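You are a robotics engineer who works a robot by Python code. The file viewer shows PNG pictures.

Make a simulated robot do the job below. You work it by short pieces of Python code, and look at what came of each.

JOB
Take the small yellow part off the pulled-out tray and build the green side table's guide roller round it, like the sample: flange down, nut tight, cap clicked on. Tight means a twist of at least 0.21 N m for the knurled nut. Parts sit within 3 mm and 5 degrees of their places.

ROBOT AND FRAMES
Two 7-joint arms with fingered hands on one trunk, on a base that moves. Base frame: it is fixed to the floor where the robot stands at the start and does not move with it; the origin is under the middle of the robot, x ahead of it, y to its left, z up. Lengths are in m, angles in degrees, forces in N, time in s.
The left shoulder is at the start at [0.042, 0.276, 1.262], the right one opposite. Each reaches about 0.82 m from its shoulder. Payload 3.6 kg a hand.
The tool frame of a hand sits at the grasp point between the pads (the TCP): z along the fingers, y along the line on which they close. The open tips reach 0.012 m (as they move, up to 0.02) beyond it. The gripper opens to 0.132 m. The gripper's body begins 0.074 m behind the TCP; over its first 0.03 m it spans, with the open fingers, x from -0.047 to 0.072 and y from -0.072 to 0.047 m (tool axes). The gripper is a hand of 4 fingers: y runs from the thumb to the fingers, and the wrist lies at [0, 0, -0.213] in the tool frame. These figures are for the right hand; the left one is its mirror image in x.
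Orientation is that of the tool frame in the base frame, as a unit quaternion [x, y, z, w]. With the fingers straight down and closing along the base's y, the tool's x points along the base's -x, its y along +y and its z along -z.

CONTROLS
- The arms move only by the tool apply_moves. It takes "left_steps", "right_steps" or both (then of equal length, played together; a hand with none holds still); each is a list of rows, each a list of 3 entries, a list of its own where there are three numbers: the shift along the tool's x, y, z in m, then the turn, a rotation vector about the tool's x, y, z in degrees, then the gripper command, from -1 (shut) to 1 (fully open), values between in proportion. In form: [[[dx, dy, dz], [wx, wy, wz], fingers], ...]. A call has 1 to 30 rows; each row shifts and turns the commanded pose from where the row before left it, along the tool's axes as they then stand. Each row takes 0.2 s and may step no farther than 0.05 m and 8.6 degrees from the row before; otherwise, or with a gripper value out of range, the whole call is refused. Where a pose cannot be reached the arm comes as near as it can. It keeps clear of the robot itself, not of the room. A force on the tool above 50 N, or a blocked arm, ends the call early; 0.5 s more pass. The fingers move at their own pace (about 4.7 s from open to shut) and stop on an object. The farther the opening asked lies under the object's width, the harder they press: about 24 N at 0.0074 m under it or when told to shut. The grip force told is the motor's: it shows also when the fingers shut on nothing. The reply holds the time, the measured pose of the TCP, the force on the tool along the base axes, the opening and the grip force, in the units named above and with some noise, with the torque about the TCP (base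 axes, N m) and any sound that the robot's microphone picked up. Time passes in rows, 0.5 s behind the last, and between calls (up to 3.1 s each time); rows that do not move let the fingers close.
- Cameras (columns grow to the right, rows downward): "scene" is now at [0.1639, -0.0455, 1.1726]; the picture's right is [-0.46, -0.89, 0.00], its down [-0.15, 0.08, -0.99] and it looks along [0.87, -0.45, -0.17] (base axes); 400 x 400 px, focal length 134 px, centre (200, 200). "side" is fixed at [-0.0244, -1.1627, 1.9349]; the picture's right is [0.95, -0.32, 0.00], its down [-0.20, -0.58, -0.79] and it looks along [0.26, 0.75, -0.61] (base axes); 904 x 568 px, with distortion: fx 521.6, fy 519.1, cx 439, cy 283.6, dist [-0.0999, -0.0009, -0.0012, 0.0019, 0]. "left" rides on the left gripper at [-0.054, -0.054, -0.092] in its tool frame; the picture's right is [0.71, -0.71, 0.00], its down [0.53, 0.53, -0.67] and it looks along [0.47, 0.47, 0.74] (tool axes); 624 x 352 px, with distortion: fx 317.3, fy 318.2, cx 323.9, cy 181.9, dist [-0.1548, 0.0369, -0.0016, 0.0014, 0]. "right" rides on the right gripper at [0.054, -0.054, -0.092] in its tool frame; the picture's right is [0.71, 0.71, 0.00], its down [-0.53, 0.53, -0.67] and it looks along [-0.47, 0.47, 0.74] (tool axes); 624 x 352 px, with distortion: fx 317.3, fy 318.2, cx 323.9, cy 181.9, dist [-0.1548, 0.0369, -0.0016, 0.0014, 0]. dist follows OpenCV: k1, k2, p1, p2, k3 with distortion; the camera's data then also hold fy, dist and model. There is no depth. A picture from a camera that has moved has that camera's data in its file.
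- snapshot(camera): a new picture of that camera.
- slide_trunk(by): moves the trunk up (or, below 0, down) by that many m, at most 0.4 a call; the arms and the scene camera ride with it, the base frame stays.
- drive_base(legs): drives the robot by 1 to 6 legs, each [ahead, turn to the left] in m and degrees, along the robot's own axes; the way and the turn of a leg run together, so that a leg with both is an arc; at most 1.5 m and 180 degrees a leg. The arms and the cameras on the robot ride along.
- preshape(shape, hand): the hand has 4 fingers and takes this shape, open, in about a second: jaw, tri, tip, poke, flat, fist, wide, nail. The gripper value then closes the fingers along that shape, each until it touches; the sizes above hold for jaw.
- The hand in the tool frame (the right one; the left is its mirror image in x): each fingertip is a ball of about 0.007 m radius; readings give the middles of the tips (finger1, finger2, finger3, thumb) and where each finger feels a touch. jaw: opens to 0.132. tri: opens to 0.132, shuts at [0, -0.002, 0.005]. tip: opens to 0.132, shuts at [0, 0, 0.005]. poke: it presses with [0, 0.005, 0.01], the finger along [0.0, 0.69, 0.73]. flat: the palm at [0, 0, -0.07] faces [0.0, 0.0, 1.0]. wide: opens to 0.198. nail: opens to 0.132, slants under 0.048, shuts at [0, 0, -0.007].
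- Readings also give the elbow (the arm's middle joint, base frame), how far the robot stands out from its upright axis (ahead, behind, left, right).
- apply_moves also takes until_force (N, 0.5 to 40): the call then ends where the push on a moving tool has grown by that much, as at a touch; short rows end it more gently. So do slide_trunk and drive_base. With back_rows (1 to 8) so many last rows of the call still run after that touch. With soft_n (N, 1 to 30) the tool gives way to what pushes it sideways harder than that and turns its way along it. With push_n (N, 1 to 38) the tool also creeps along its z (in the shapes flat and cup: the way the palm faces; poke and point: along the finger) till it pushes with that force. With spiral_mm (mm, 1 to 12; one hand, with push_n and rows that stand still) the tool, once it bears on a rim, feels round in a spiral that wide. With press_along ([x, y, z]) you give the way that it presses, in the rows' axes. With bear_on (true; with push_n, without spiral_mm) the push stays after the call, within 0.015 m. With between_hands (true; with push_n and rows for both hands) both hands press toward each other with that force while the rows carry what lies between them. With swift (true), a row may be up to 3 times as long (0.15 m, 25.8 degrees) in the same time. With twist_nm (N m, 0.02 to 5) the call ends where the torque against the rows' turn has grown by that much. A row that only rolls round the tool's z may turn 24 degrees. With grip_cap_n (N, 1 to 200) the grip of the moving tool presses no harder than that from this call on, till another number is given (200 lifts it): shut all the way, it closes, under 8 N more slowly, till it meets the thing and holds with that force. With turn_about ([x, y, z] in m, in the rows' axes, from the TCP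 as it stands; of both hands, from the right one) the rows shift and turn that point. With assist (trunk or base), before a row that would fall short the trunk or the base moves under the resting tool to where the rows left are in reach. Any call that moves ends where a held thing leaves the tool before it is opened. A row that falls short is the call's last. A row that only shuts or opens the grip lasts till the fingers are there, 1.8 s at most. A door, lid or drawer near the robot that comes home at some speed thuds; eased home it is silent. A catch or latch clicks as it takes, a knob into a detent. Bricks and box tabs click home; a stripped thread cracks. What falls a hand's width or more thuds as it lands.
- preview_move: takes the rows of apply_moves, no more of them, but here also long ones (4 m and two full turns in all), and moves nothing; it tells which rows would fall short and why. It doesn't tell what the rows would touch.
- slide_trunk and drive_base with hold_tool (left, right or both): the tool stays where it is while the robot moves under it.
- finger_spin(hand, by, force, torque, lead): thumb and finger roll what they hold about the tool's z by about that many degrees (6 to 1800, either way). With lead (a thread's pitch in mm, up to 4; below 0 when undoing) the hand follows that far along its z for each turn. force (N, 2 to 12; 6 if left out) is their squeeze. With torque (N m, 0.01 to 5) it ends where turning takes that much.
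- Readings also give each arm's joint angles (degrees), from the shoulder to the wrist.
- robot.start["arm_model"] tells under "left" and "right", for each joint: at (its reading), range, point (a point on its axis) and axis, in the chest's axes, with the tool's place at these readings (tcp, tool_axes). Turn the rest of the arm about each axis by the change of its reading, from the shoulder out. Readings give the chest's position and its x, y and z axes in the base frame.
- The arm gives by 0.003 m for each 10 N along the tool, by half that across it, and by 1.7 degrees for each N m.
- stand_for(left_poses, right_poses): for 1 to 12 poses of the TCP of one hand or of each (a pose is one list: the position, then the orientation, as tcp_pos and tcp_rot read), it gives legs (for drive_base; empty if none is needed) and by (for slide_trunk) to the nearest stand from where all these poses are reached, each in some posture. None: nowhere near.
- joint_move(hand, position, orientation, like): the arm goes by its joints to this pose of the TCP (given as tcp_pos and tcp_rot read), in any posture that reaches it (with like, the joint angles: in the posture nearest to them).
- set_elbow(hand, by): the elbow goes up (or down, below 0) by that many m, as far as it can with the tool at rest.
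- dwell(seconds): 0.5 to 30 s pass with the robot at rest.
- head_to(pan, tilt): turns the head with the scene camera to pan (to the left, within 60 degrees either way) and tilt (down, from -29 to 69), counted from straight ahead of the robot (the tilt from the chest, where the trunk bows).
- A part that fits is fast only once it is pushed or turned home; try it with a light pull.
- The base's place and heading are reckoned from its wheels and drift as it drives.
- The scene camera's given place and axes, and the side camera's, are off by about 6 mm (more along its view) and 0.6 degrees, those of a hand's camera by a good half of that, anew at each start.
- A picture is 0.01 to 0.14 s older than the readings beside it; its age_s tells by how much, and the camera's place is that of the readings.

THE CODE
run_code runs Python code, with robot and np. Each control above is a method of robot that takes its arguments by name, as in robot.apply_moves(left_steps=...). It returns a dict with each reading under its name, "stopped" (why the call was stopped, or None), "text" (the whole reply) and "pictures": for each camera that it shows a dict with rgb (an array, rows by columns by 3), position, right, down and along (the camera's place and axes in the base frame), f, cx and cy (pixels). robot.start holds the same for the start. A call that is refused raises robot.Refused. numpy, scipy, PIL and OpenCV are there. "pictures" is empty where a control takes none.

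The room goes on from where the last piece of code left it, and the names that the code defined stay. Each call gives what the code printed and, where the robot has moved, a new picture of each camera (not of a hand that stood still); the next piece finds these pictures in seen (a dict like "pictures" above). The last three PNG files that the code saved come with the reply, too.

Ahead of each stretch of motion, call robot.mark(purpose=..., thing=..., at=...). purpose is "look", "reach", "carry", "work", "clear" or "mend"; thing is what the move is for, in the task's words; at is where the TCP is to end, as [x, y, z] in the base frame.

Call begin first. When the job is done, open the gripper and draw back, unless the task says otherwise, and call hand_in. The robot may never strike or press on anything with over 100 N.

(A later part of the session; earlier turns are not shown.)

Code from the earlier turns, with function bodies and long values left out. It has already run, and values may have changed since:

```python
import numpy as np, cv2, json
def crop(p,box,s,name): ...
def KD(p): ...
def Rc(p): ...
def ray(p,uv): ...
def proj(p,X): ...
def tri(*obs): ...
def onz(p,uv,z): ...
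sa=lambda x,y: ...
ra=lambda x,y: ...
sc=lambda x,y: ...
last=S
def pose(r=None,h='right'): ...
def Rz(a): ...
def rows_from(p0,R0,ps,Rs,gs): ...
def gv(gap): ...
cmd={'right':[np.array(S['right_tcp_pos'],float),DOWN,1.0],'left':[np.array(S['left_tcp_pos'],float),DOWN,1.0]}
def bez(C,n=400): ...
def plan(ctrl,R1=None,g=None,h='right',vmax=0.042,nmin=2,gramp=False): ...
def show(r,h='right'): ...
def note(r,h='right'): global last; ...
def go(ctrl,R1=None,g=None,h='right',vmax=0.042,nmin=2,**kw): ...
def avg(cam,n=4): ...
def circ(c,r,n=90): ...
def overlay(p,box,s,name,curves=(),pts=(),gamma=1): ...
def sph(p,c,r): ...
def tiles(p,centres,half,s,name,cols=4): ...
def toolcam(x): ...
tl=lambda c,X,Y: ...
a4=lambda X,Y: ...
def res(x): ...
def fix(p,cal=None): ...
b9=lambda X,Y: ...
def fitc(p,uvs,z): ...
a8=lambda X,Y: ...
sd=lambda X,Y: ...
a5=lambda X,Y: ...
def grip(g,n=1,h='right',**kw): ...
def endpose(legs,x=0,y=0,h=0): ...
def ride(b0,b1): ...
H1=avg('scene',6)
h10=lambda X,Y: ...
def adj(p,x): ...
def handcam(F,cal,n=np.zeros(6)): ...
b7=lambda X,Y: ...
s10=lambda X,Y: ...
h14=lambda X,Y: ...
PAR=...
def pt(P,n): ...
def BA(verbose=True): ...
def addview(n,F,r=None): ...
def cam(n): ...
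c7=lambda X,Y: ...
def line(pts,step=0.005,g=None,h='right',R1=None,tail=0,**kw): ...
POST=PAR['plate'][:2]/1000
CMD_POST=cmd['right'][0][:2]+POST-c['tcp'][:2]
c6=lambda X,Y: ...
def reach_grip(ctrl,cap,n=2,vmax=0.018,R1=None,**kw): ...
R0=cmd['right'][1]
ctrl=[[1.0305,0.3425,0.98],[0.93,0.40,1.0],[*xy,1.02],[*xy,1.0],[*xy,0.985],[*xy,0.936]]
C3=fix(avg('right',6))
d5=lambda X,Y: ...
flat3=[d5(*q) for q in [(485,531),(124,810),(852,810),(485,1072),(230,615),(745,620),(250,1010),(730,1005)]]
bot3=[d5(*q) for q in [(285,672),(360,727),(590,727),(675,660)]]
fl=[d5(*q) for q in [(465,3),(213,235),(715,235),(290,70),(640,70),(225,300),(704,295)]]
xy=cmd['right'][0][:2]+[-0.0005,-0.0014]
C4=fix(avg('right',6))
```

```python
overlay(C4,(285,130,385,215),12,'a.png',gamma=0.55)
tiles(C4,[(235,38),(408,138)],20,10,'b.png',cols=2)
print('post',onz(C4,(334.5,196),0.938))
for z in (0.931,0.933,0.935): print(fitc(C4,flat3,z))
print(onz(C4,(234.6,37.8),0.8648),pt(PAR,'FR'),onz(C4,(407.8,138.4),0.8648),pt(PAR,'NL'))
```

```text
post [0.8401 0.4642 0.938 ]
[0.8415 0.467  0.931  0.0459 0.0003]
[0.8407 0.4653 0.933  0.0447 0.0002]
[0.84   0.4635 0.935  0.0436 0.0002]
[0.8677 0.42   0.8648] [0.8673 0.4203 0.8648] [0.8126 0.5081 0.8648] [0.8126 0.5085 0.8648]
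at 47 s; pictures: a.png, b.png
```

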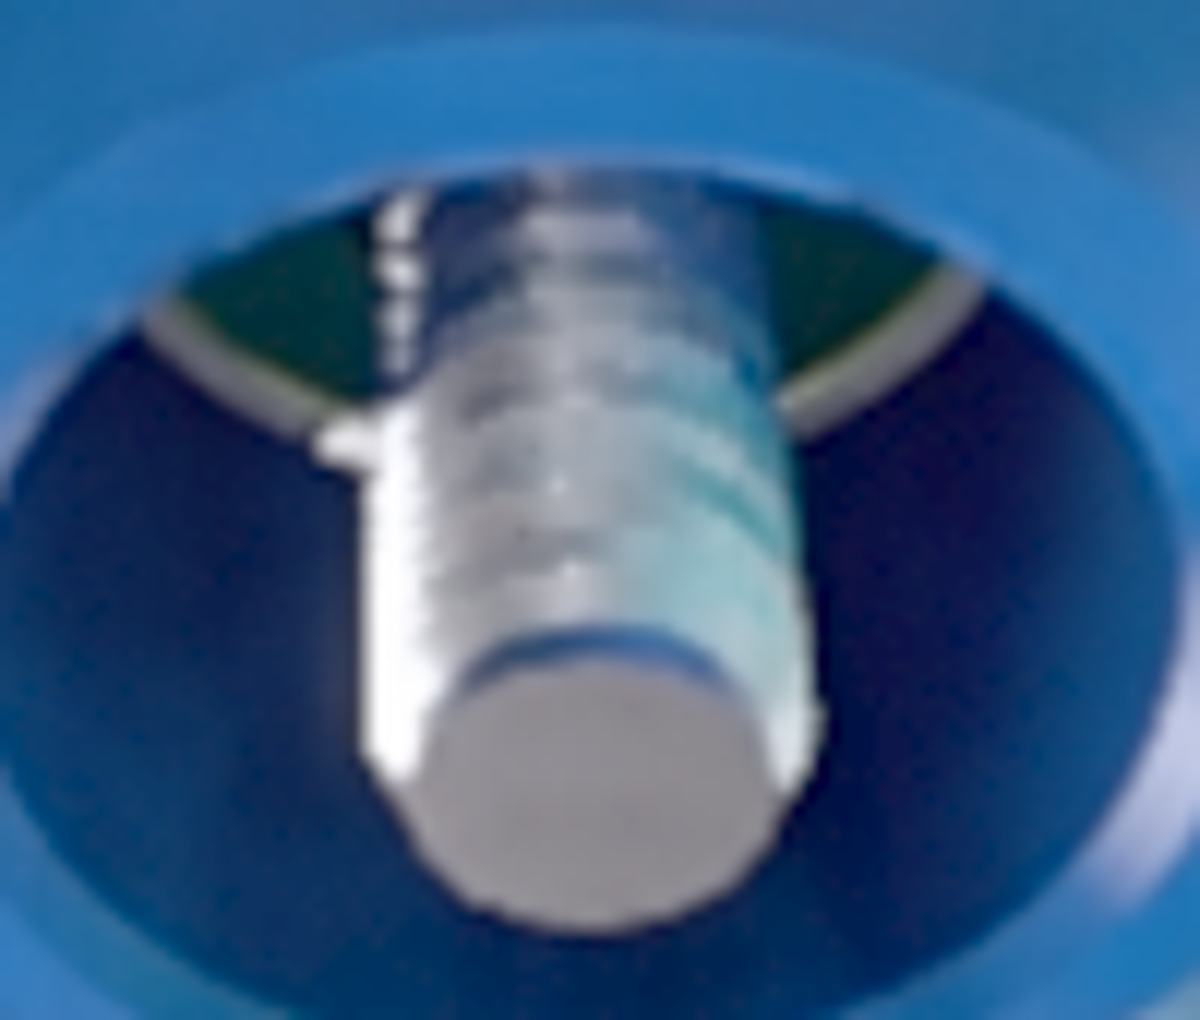

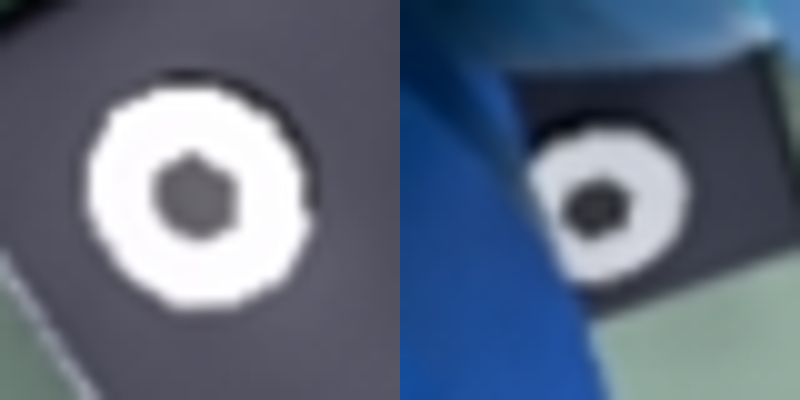

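```python
def still(n,g=None,h='right',**kw):
    g=cmd[h][2] if g is None else g
    r=robot.apply_moves(**{h+'_steps':[[[0,0,0],[0,0,0],g]]*n},**kw); cmd[h][2]=g
    return note(r,h)
OFF=np.array([-0.001,0.0008,0.001])
def resync(r=None,h='right'):
    r=r or last; F=fix(robot.snapshot(camera=h)['pictures'][h])
    cmd[h][0]=(np.array(r[h+'_tcp_pos'])+F['tcp'])/2-OFF; return F
robot.mark(purpose='work',thing='blue roller',at=[*xy,0.89])
r=still(10,push_n=6,spiral_mm=3)
C5=resync(); print(C5['tcp'])
```

```text
stopped: None
t: 67.6
right_tcp_pos: [0.8435, 0.4624, 0.8916]
right_tcp_rot: [-0.17, 0.985, 0.002, 0.0]
right_wrist_force: [-3.0, 0.7, 3.3]
right_mean force: [-0.9, -1.5, 2.92]
right_moment: [-0.04, 0.01, -0.01]
right_finger_gap: 0.0476
right_grasp_force: 15.2
right_shape: jaw
right_fingertips: [[0.0315, 0.0005, 0.0048], [0.0003, 0.0313, 0.0056], [-0.0287, -0.0003, 0.0057], [0.0, -0.0294, 0.0041]]
right_touch: [[0.0268, -0.0001, 0.0045], [-0.0001, 0.0281, 0.0047], [-0.0247, -0.0001, 0.005], [-0.0003, -0.0247, 0.0048]]
right_joint angles: [71.5, 43.8, -87.6, 111.0, 73.9, -72.9, -24.1]
right_elbow: [0.7933, 0.1899, 1.1986]
right joints allow a turn about the tool's z of: [220.0, -150.0]
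the right tool went since the first touch: [0.0006, -0.0009, -0.0001]
trunk travel left (down, up): [-0.517, 0.159]
robot x, y, heading: [0.4622, 0.5936, 1.6]
stands out: [0.542, 0.258, 0.548, 0.481]
chest position: [0.4643, 0.5947, 1.2393]
[0.8417 0.4611 0.8921]
at 68 s; pictures: scene, right, side
```

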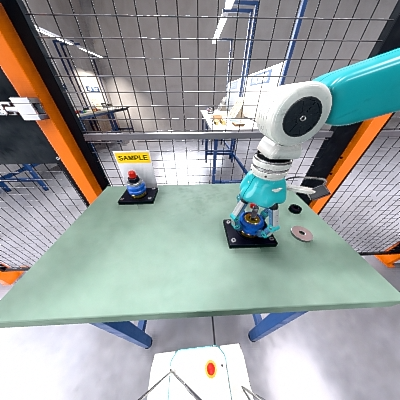

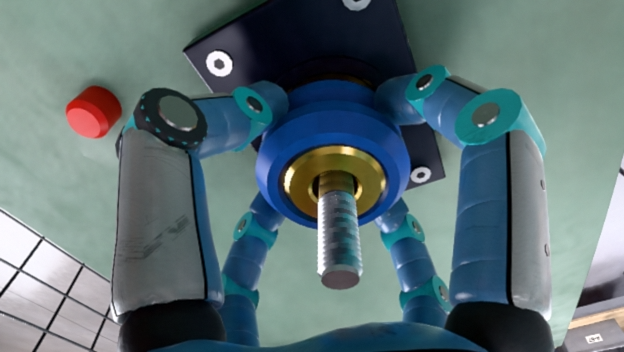

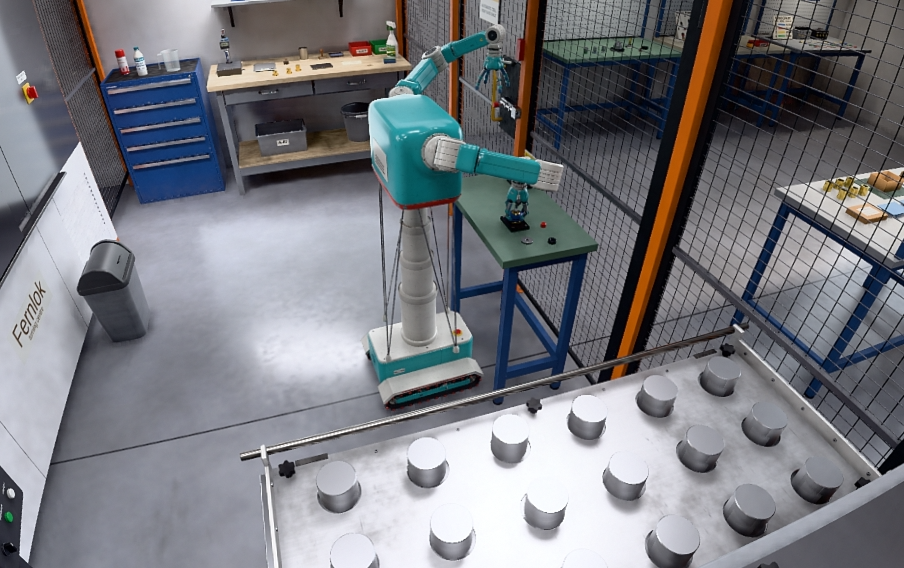

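```python
C5=fix(avg('right',6)); rC5=last
overlay(C5,(265,125,405,300),6.5,'a.png',gamma=0.7)
print('post',onz(C5,(341,279),0.938))
print(onz(C5,(219.6,63.5),0.8648),pt(PAR,'FR'),onz(C5,(420.8,175),0.8648),pt(PAR,'NL'))
for z in (0.901,0.903,0.905): print(fitc(C5,flat3,z))
crop(H1,(280,215,325,255),20,'b.png')
```

```text
post [0.8397 0.4624 0.938 ]
[0.8672 0.4192 0.8648] [0.8673 0.4203 0.8648] [0.8129 0.5075 0.8648] [0.8126 0.5085 0.8648]
[0.8418 0.465  0.901  0.0456 0.0003]
[0.8411 0.4632 0.903  0.0444 0.0003]
[0.8403 0.4615 0.905  0.0433 0.0003]
at 68 s; pictures: a.png, b.png
```

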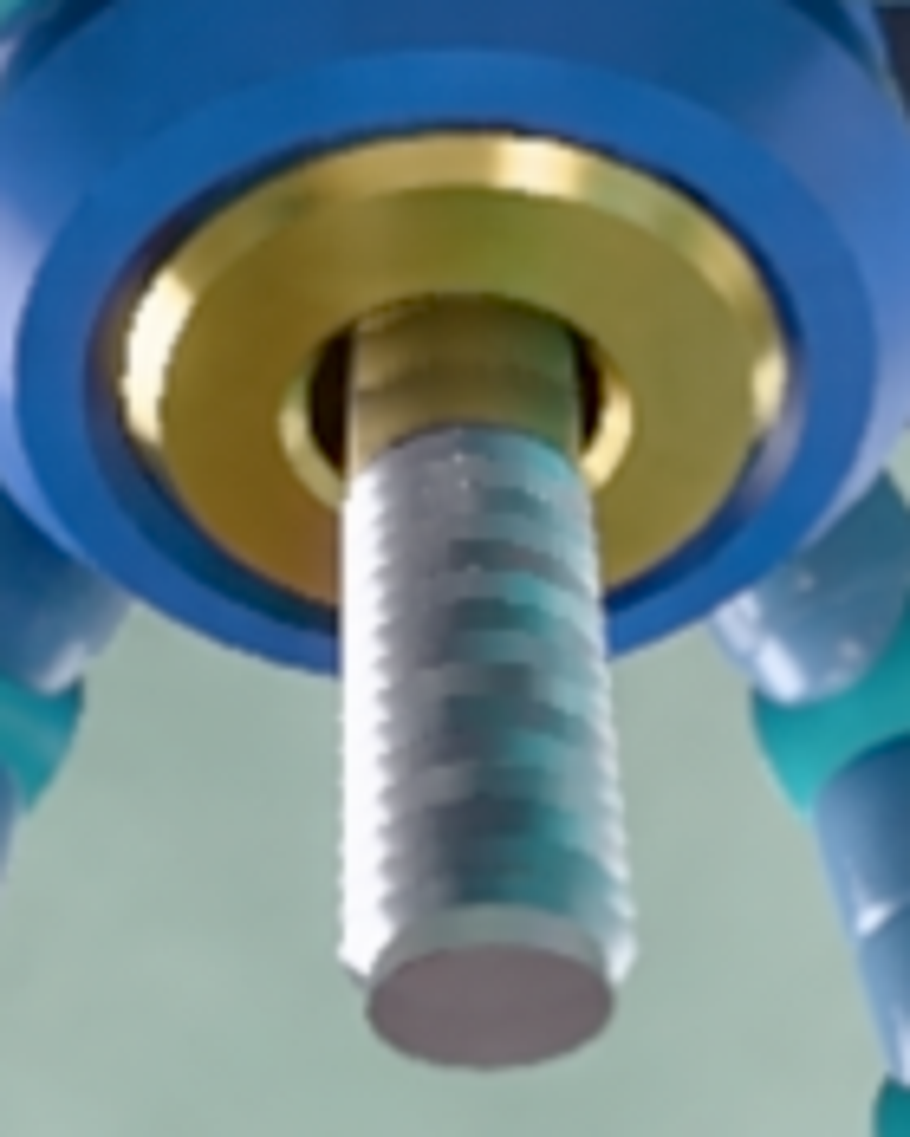

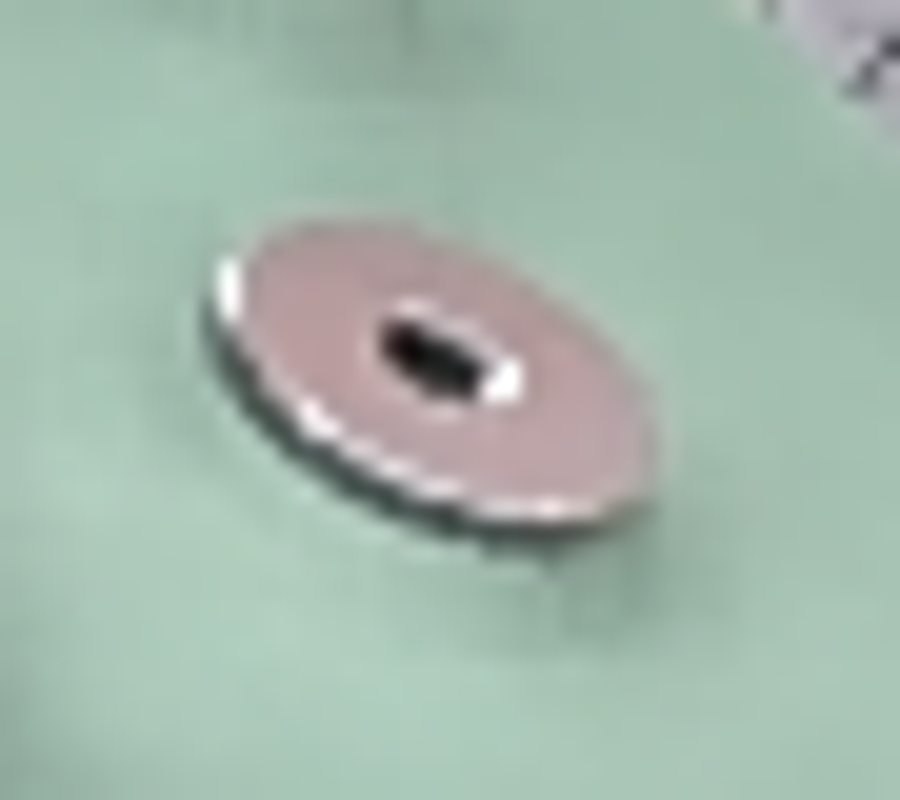

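```python
xy=cmd['right'][0][:2].copy(); z0=cmd['right'][0][2]; print(cmd['right'][0])
robot.mark(purpose='clear',thing='blue roller',at=[*xy,0.965])
r=still(1,g=gv(0.068))
tg=[0.8305,0.331,0.90]
ctrl=[[*xy,0.98],[*xy,1.0],[*xy,1.0],[0.8305,0.335,0.97],tg]
robot.mark(purpose='reach',thing='washer',at=[0.8305,0.331,0.863])
r=go(ctrl,vmax=0.032)
D1=fix(avg('right',6)); rD1=last; print(D1['tcp'])
crop(D1,(255,30,405,160),7,'a.png')
```

```text
[0.8436 0.461  0.8909]
stopped: None
t: 69.6
right_tcp_pos: [0.8433, 0.4626, 0.8913]
right_tcp_rot: [-0.169, 0.986, 0.002, 0.001]
right_wrist_force: [-0.6, -0.2, 0.3]
right_mean force: [-0.13, -0.45, 0.76]
right_moment: [0.0, 0.01, -0.01]
right_finger_gap: 0.0675
right_grasp_force: 0.0
right_shape: jaw
right_fingertips: [[0.0396, -0.0007, 0.0057], [-0.0003, 0.0408, 0.0054], [-0.04, 0.0001, 0.0052], [0.0, -0.0391, 0.0053]]
right_joint angles: [71.4, 43.8, -87.7, 111.2, 73.7, -72.9, -23.6]
right_elbow: [0.7923, 0.1877, 1.1979]
right joints allow a turn about the tool's z of: [220.0, -150.0]
trunk travel left (down, up): [-0.517, 0.159]
robot x, y, heading: [0.4622, 0.5936, 1.6]
stands out: [0.542, 0.258, 0.548, 0.481]
chest position: [0.4649, 0.5941, 1.2393]
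stopped: None
t: 72.3
right_tcp_pos: [0.8293, 0.3293, 0.9]
right_tcp_rot: [-0.169, 0.986, 0.003, 0.001]
right_wrist_force: [0.7, -0.1, -0.3]
right_moment: [0.02, -0.02, -0.03]
right_finger_gap: 0.0676
right_grasp_force: 0.1
right_shape: jaw
right_fingertips: [[0.0396, -0.0007, 0.0057], [-0.0001, 0.0411, 0.005], [-0.04, 0.0001, 0.0052], [0.0, -0.0391, 0.0053]]
right_joint angles: [65.6, 67.4, -87.0, 121.3, 73.9, -68.0, -37.3]
right_elbow: [0.7224, 0.0833, 1.2281]
right joints allow a turn about the tool's z of: [230.0, -140.0]
trunk travel left (down, up): [-0.517, 0.159]
robot x, y, heading: [0.4622, 0.5936, 1.6]
stands out: [0.542, 0.258, 0.548, 0.588]
chest position: [0.4648, 0.594, 1.2389]
[0.8295 0.329  0.9007]
at 72 s; pictures: scene, right, side, a.png
```

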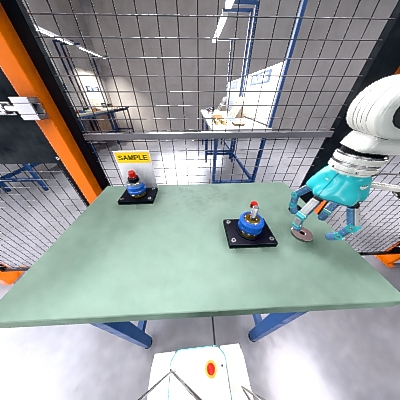

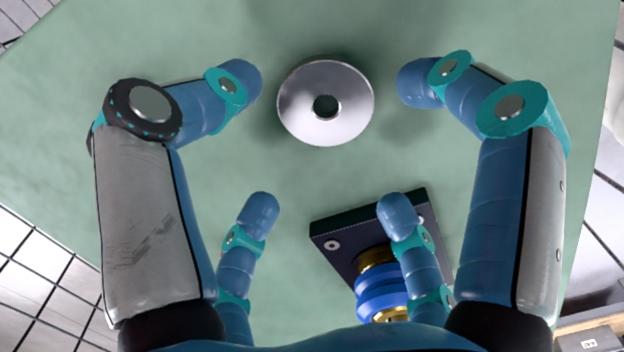

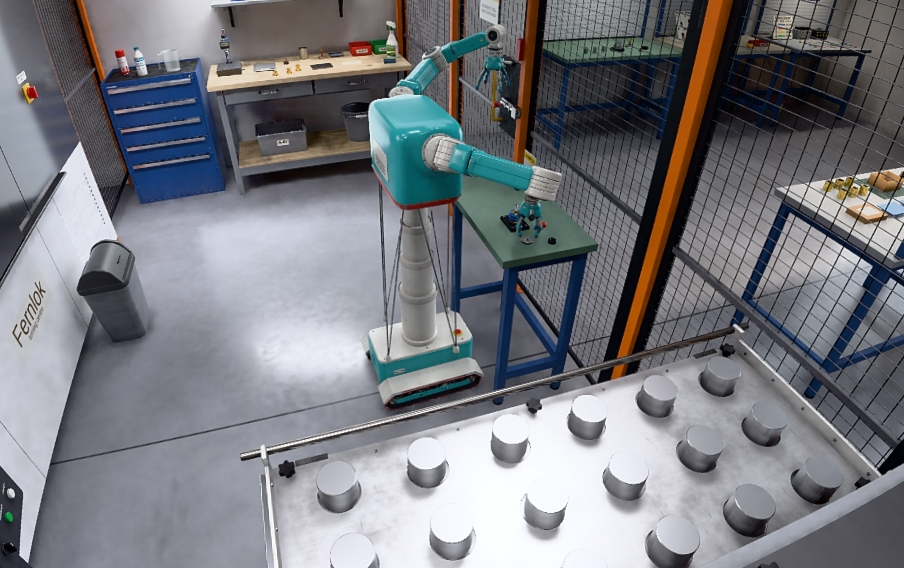

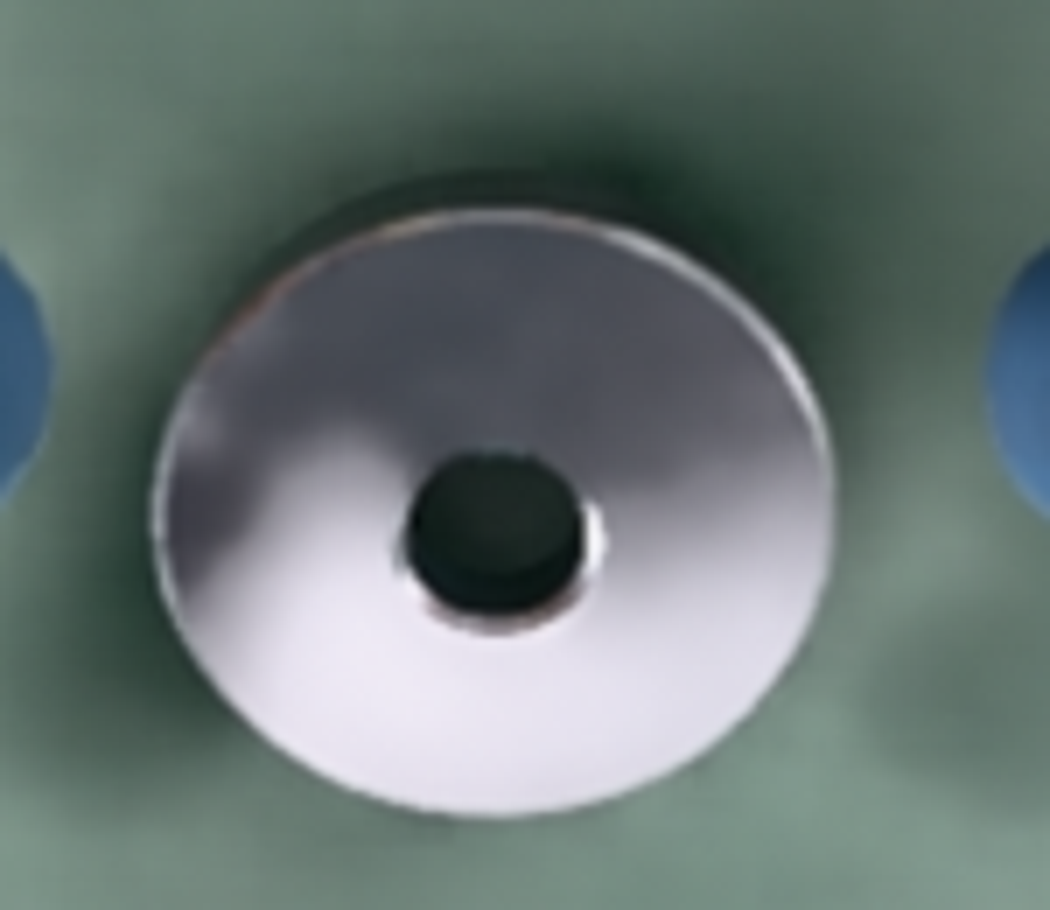

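```python
e7=lambda X,Y:(255+X/7,30+Y/7)
wo=[e7(*q) for q in [(497,206),(152,520),(837,510),(497,820),(255,300),(740,295),(250,735),(745,730)]]
wi=[e7(*q) for q in [(410,540),(586,535),(497,616),(440,595),(555,595)]]
for z in (0.854,0.856,0.858): print(fitc(D1,wo,z),fitc(D1,wi,z))
c=fitc(D1,wo,0.856)
for z in (0.848,0.85,0.852): print(z,np.linalg.norm(onz(D1,e7(497,170),z)[:2]-c[:2])*2)
print(onz(D1,(332,245.3),0.8648),pt(PAR,'FR'))
crop(D1,(295,175,445,330),6,'a.png')
```

```text
[0.8317 0.3318 0.854  0.047  0.0002] [0.8314 0.3316 0.854  0.012  0.0001]
[0.8312 0.3308 0.856  0.0463 0.0002] [0.831  0.3306 0.856  0.0118 0.0001]
[0.8308 0.3298 0.858  0.0456 0.0002] [0.8305 0.3296 0.858  0.0116 0.0001]
0.848 0.04524245408596375
0.85 0.04670755171459629
0.852 0.048172677133217566
[0.8685 0.4184 0.8648] [0.8673 0.4203 0.8648]
at 72 s; pictures: a.png
```

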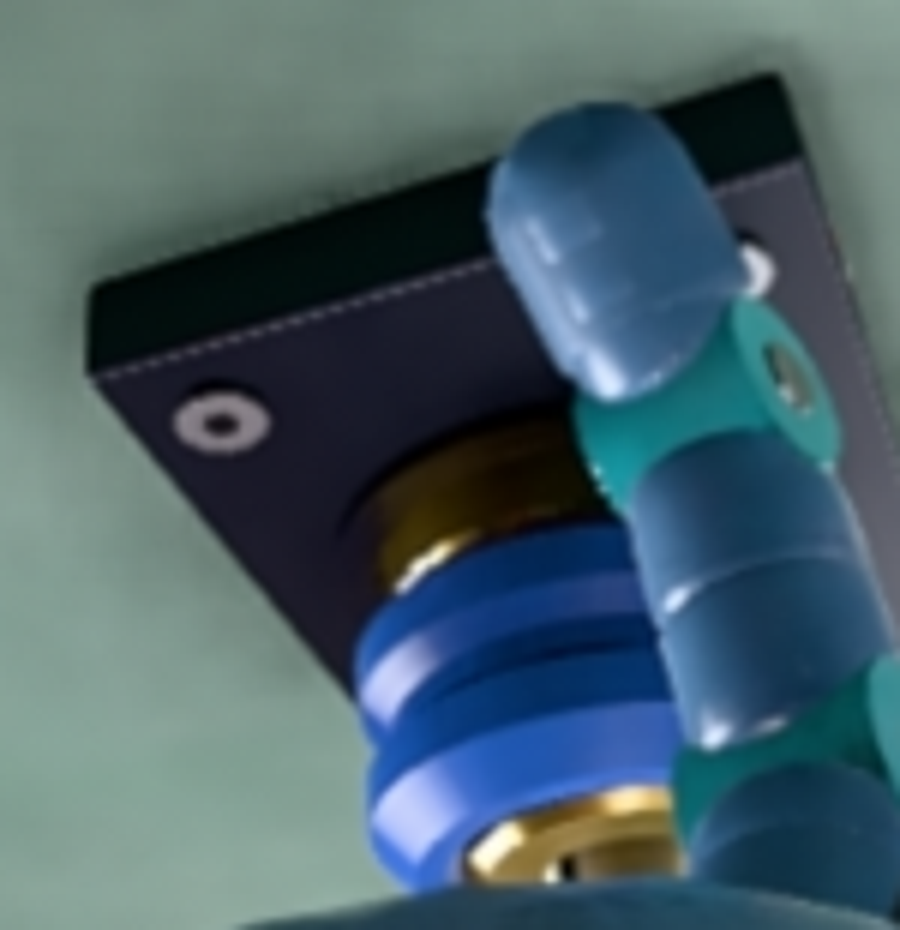

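```python
xy=cmd['right'][0][:2]+[0.0015,0.0010]
robot.mark(purpose='reach',thing='washer',at=[*xy,0.862])
r=line([[*xy,0.885],[*xy,0.857]],step=0.004,g=gv(0.062),until_force=3)
D2=fix(avg('right',3)); print(D2['tcp'])
```

```text
stopped: stopped in row 11 (right hand): the force on the tool changed by as much as was asked; the commanded pose now lies on the row's line, as far along as the tool got
t: 75.0
right_tcp_pos: [0.83, 0.332, 0.8632]
right_tcp_rot: [-0.169, 0.986, 0.003, 0.001]
right_wrist_force: [0.0, -0.4, 1.5]
right_moment: [0.04, 0.0, 0.0]
right_finger_gap: 0.0614
right_grasp_force: 0.0
right_shape: jaw
right_fingertips: [[0.0377, 0.0, 0.0053], [-0.0002, 0.037, 0.0047], [-0.0381, -0.0005, 0.0046], [0.0003, -0.0377, 0.0042]]
right_touch: [[0.0381, -0.0024, 0.0133], [0.0002, 0.0378, 0.0127], -, -]
right_joint angles: [62.0, 63.9, -88.5, 117.2, 69.5, -65.5, -37.2]
right_elbow: [0.7281, 0.0957, 1.2054]
right joints allow a turn about the tool's z of: [240.0, -140.0]
trunk travel left (down, up): [-0.516, 0.16]
robot x, y, heading: [0.4622, 0.5936, 1.6]
stands out: [0.542, 0.258, 0.548, 0.581]
chest position: [0.4646, 0.5941, 1.2388]
stopped in row 11 (right hand): the force on the tool changed by as much as was asked; the commanded pose now lies on the row's line, as far along as the tool got
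[0.8293 0.3309 0.8641]
at 75 s; pictures: scene, right, side
```

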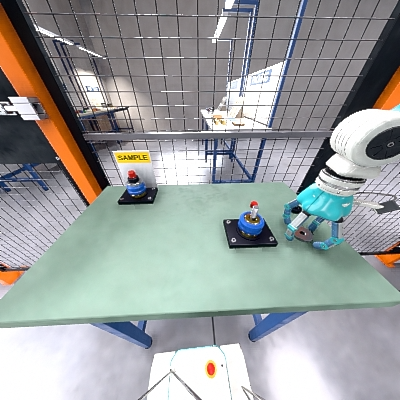

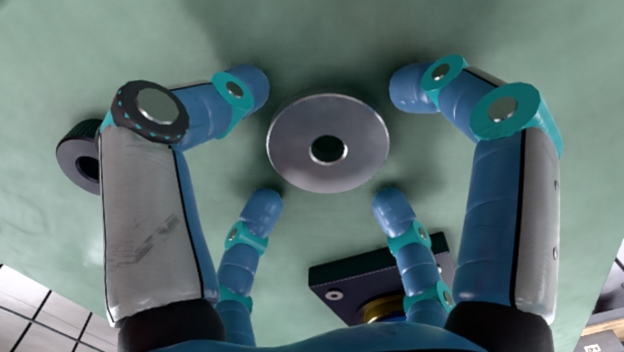

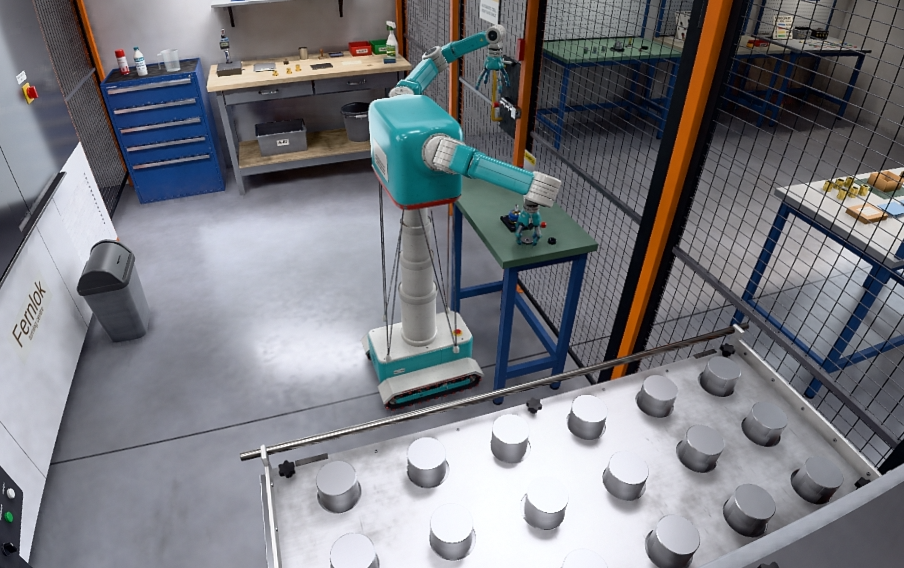

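```python
r=still(2,g=-1,grip_cap_n=10)
D3=fix(avg('right',4)); print(D3['tcp'])
crop(D3,(245,65,415,220),6,'a.png')
```

```text
stopped: None
t: 76.8
right_tcp_pos: [0.8298, 0.3319, 0.8634]
right_tcp_rot: [-0.169, 0.986, 0.002, 0.0]
right_wrist_force: [-0.1, -0.5, 1.0]
right_mean force: [0.01, -0.33, 1.69]
right_moment: [-0.03, -0.02, -0.02]
right_finger_gap: 0.041
right_grasp_force: 10.0
right_shape: jaw
right_fingertips: [[0.028, -0.0005, 0.005], [-0.0001, 0.0269, 0.0053], [-0.0255, 0.0003, 0.0038], [-0.0005, -0.0254, 0.0041]]
right_touch: [[0.0236, -0.0011, 0.0052], [0.001, 0.0227, 0.0065], [-0.0206, 0.0007, 0.0059], [0.0009, -0.0219, 0.0058]]
right_joint angles: [62.0, 63.9, -88.5, 117.2, 69.5, -65.6, -37.1]
right_elbow: [0.7281, 0.0957, 1.2054]
right joints allow a turn about the tool's z of: [240.0, -140.0]
trunk travel left (down, up): [-0.516, 0.16]
robot x, y, heading: [0.4622, 0.5936, 1.6]
stands out: [0.542, 0.258, 0.548, 0.581]
chest position: [0.4646, 0.5941, 1.2389]
[0.8292 0.3308 0.8643]
at 77 s; pictures: scene, right, side, a.png
```

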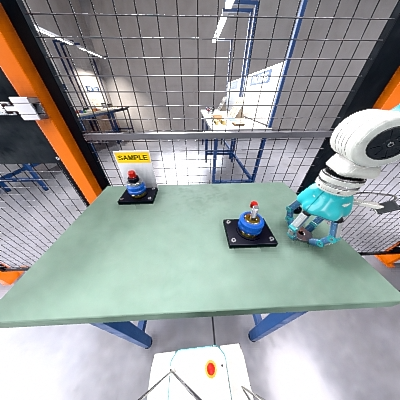

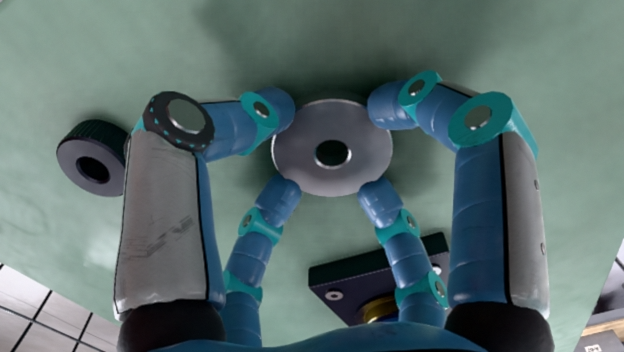

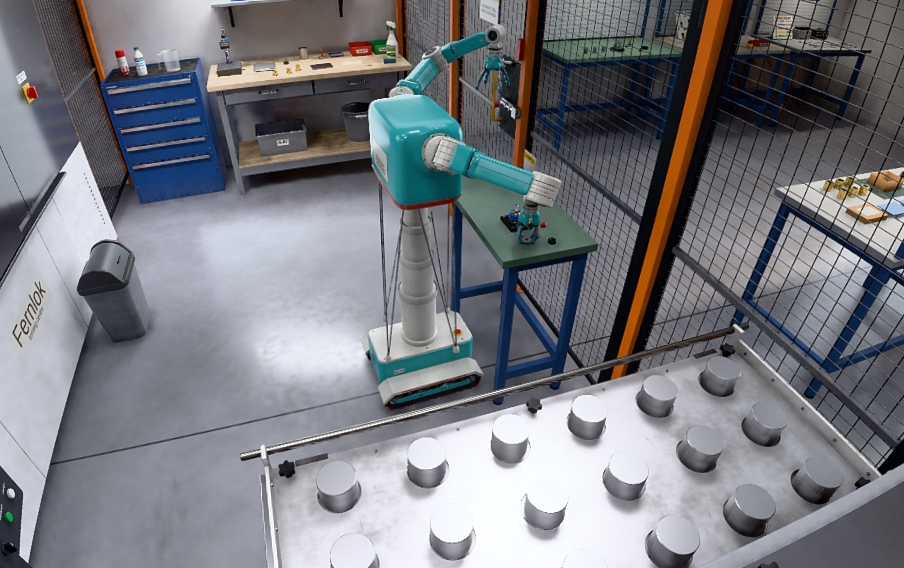

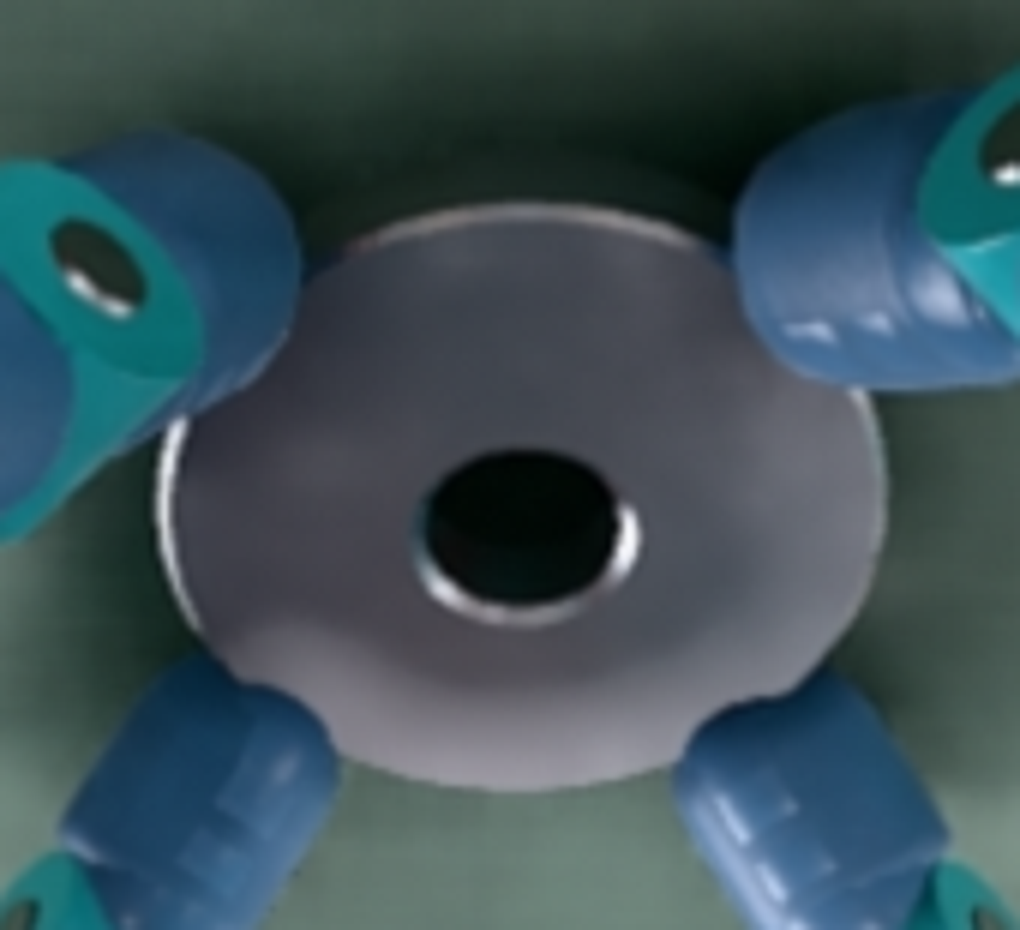

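```python
CMD_POST=np.array([0.8418,0.4633])
a=cmd['right'][0][:2].copy()
xy=CMD_POST-R0.apply([0.0012,0.0007,0])[:2]; print(xy)
ctrl=[[*a,0.95],[*a,0.99],[*xy,1.01],[*xy,0.99],[*xy,0.956]]
robot.mark(purpose='carry',thing='washer',at=[*xy,0.917])
r=go(ctrl,vmax=0.022)
D4=fix(avg('right',6)); rD4=last; print(D4['tcp'])
overlay(D4,(245,10,415,220),5.5,'a.png',gamma=0.7)
H4=adj(avg('scene',4),PAR['scene'])
overlay(H4,(225,170,295,250),12,'b.png',[proj(H4,[[*POST,0.86],[*POST,1.0]])])
```

```text
[0.8432 0.463 ]
stopped: None
t: 80.0
right_tcp_pos: [0.844, 0.4627, 0.9576]
right_tcp_rot: [-0.169, 0.986, 0.002, 0.001]
right_wrist_force: [0.3, -0.5, 3.7]
right_moment: [-0.04, 0.03, -0.03]
right_finger_gap: 0.0378
right_grasp_force: 10.0
right_shape: jaw
right_fingertips: [[0.0254, 0.0005, 0.0039], [0.0005, 0.0246, 0.0039], [-0.0233, 0.0002, 0.0043], [0.0002, -0.0213, 0.0042]]
right_touch: [[0.0236, -0.0038, 0.0109], [0.0035, 0.0219, 0.0105], [-0.021, 0.0035, 0.0099], [-0.0029, -0.023, 0.0109]]
right_joint angles: [77.8, 47.6, -82.9, 115.9, 82.1, -77.9, -23.3]
right_elbow: [0.7957, 0.1825, 1.2354]
right joints allow a turn about the tool's z of: [200.0, -150.0]
trunk travel left (down, up): [-0.516, 0.16]
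robot x, y, heading: [0.4622, 0.5936, 1.6]
stands out: [0.542, 0.258, 0.547, 0.487]
chest position: [0.4656, 0.5951, 1.2354]
[0.8426 0.462  0.9585]
at 80 s; pictures: scene, right, side, a.png, b.png
```

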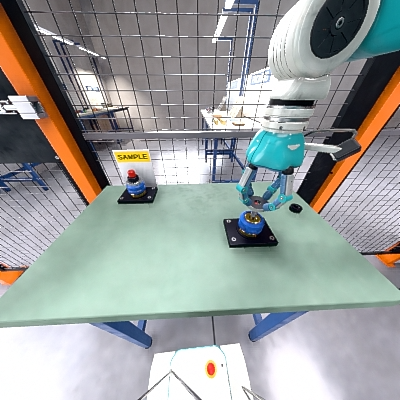

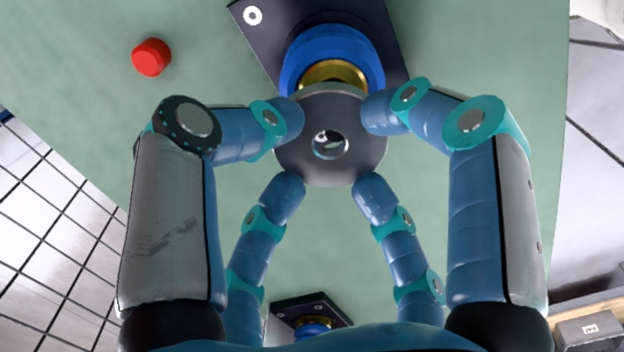

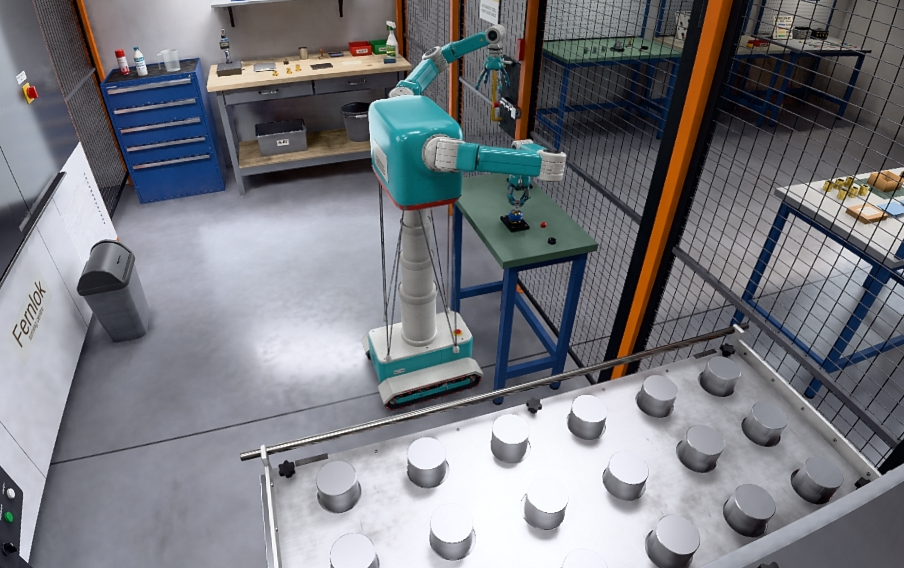

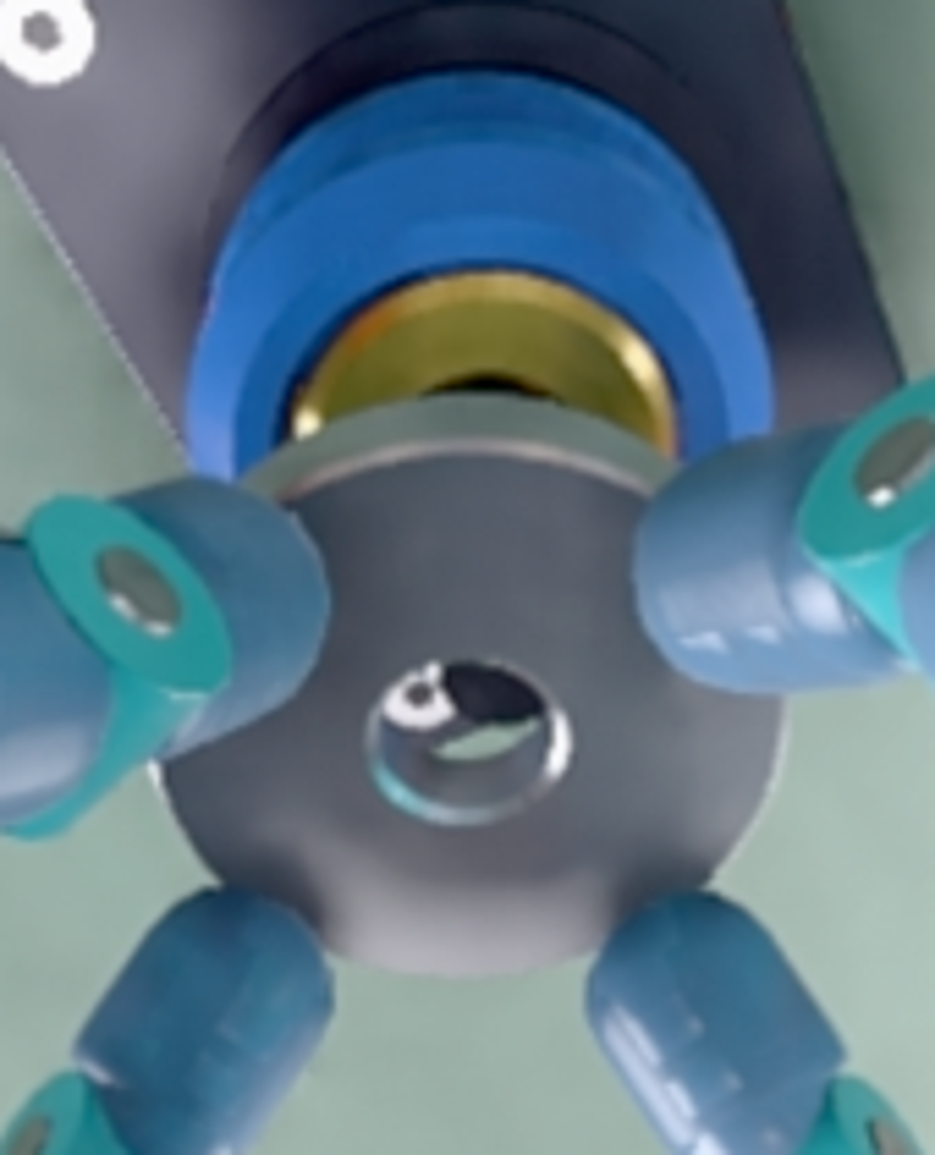

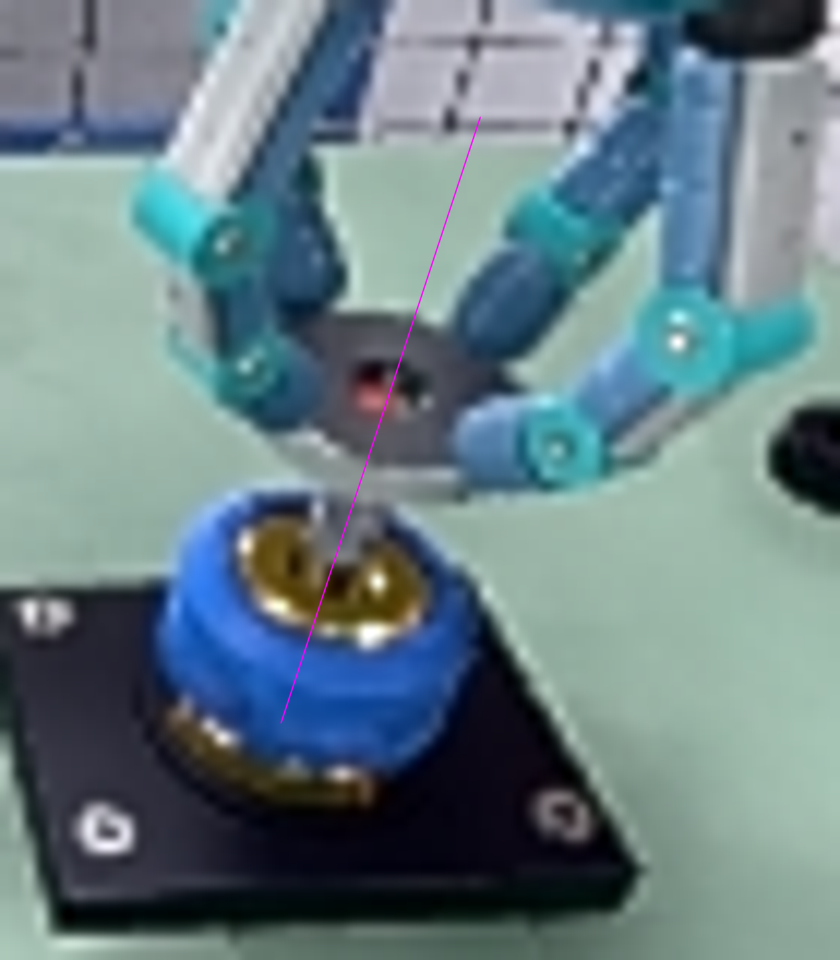

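```python
f5=lambda X,Y:(245+X/5.5,10+Y/5.5); g6=lambda X,Y:(245+X/6,65+Y/6)
wo3=[g6(*q) for q in [(530,202),(155,505),(888,495),(525,792),(350,246),(700,243),(195,635),(850,630)]]
for z in (0.855,0.857,0.859): print(fitc(D1,wo,z),fitc(D3,wo3,z))
wo4=[f5(*q) for q in [(470,439),(787,720),(468,977),(290,490),(640,483),(152,770),(200,880),(740,870)]]
for z in (0.943,0.945,0.947,0.949): print(fitc(D4,wo4,z),onz(D4,f5(468.5,742),z+0.0004))
print(onz(D4,f5(42,33),0.8648)-pt(PAR,'FR'),onz(D4,f5(420,693),0.8648)-pt(PAR,'FL'))
overlay(D4,(305,115,355,165),20,'a.png',[proj(D4,circ([*POST,0.938],0.00485))],gamma=0.6)
print(robot.snapshot(camera='right')['pictures']['right']['age_s'])
```

```text
[0.8315 0.3313 0.855  0.0467 0.0002] [0.8291 0.3339 0.855  0.0468 0.0001]
[0.831  0.3303 0.857  0.046  0.0002] [0.8285 0.3325 0.857  0.0459 0.0001]
[0.8305 0.3293 0.859  0.0453 0.0002] [0.8279 0.3311 0.859  0.0449 0.0001]
[0.8433 0.4652 0.943  0.0476 0.0004] [0.843  0.4648 0.9434]
[0.8427 0.4638 0.945  0.0467 0.0004] [0.8424 0.4634 0.9454]
[0.8421 0.4625 0.947  0.0458 0.0004] [0.8418 0.4621 0.9474]
[0.8415 0.4612 0.949  0.0448 0.0004] [0.8413 0.4608 0.9494]
[-0.0002 -0.0004 -0.    ] [-0.0005 -0.0005 -0.    ]
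0.13
at 80 s; pictures: a.png
```

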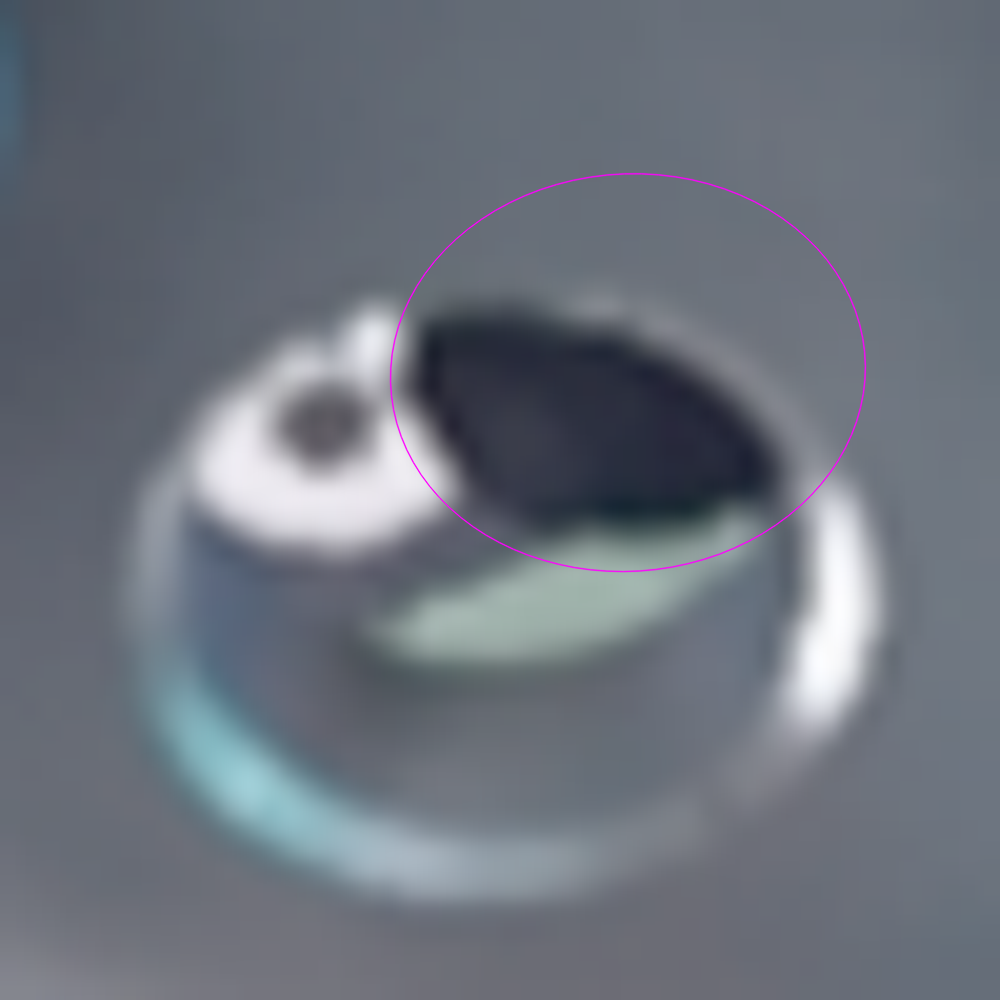

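```python
p=cmd['right'][0]+[-0.003,0.0003,0]
robot.mark(purpose='work',thing='washer',at=p.tolist())
r=line([p],step=0.0008)
D5=fix(avg('right',4)); print(D5['tcp'])
overlay(D5,(245,10,415,220),5.5,'a.png',gamma=0.7)
```

```text
stopped: None
t: 81.0
right_tcp_pos: [0.8411, 0.463, 0.9566]
right_tcp_rot: [-0.169, 0.986, 0.002, 0.0]
right_wrist_force: [0.3, 0.1, -0.9]
right_moment: [-0.03, 0.0, -0.02]
right_finger_gap: 0.0378
right_grasp_force: 9.7
right_shape: jaw
right_fingertips: [[0.0254, 0.0005, 0.0039], [0.0005, 0.0246, 0.0039], [-0.0233, 0.0002, 0.0043], [0.0002, -0.0213, 0.0042]]
right_touch: [[0.0245, -0.0027, 0.0113], [0.0038, 0.0217, 0.0111], [-0.0211, 0.0029, 0.0105], [-0.0019, -0.0236, 0.0108]]
right_joint angles: [77.7, 47.6, -82.9, 116.5, 81.8, -78.0, -22.7]
right_elbow: [0.7914, 0.1845, 1.234]
right joints allow a turn about the tool's z of: [200.0, -150.0]
trunk travel left (down, up): [-0.516, 0.16]
robot x, y, heading: [0.4622, 0.5936, 1.6]
stands out: [0.542, 0.259, 0.547, 0.487]
chest position: [0.466, 0.5952, 1.2352]
[0.8406 0.4617 0.9583]
at 81 s; pictures: scene, side, a.png
```

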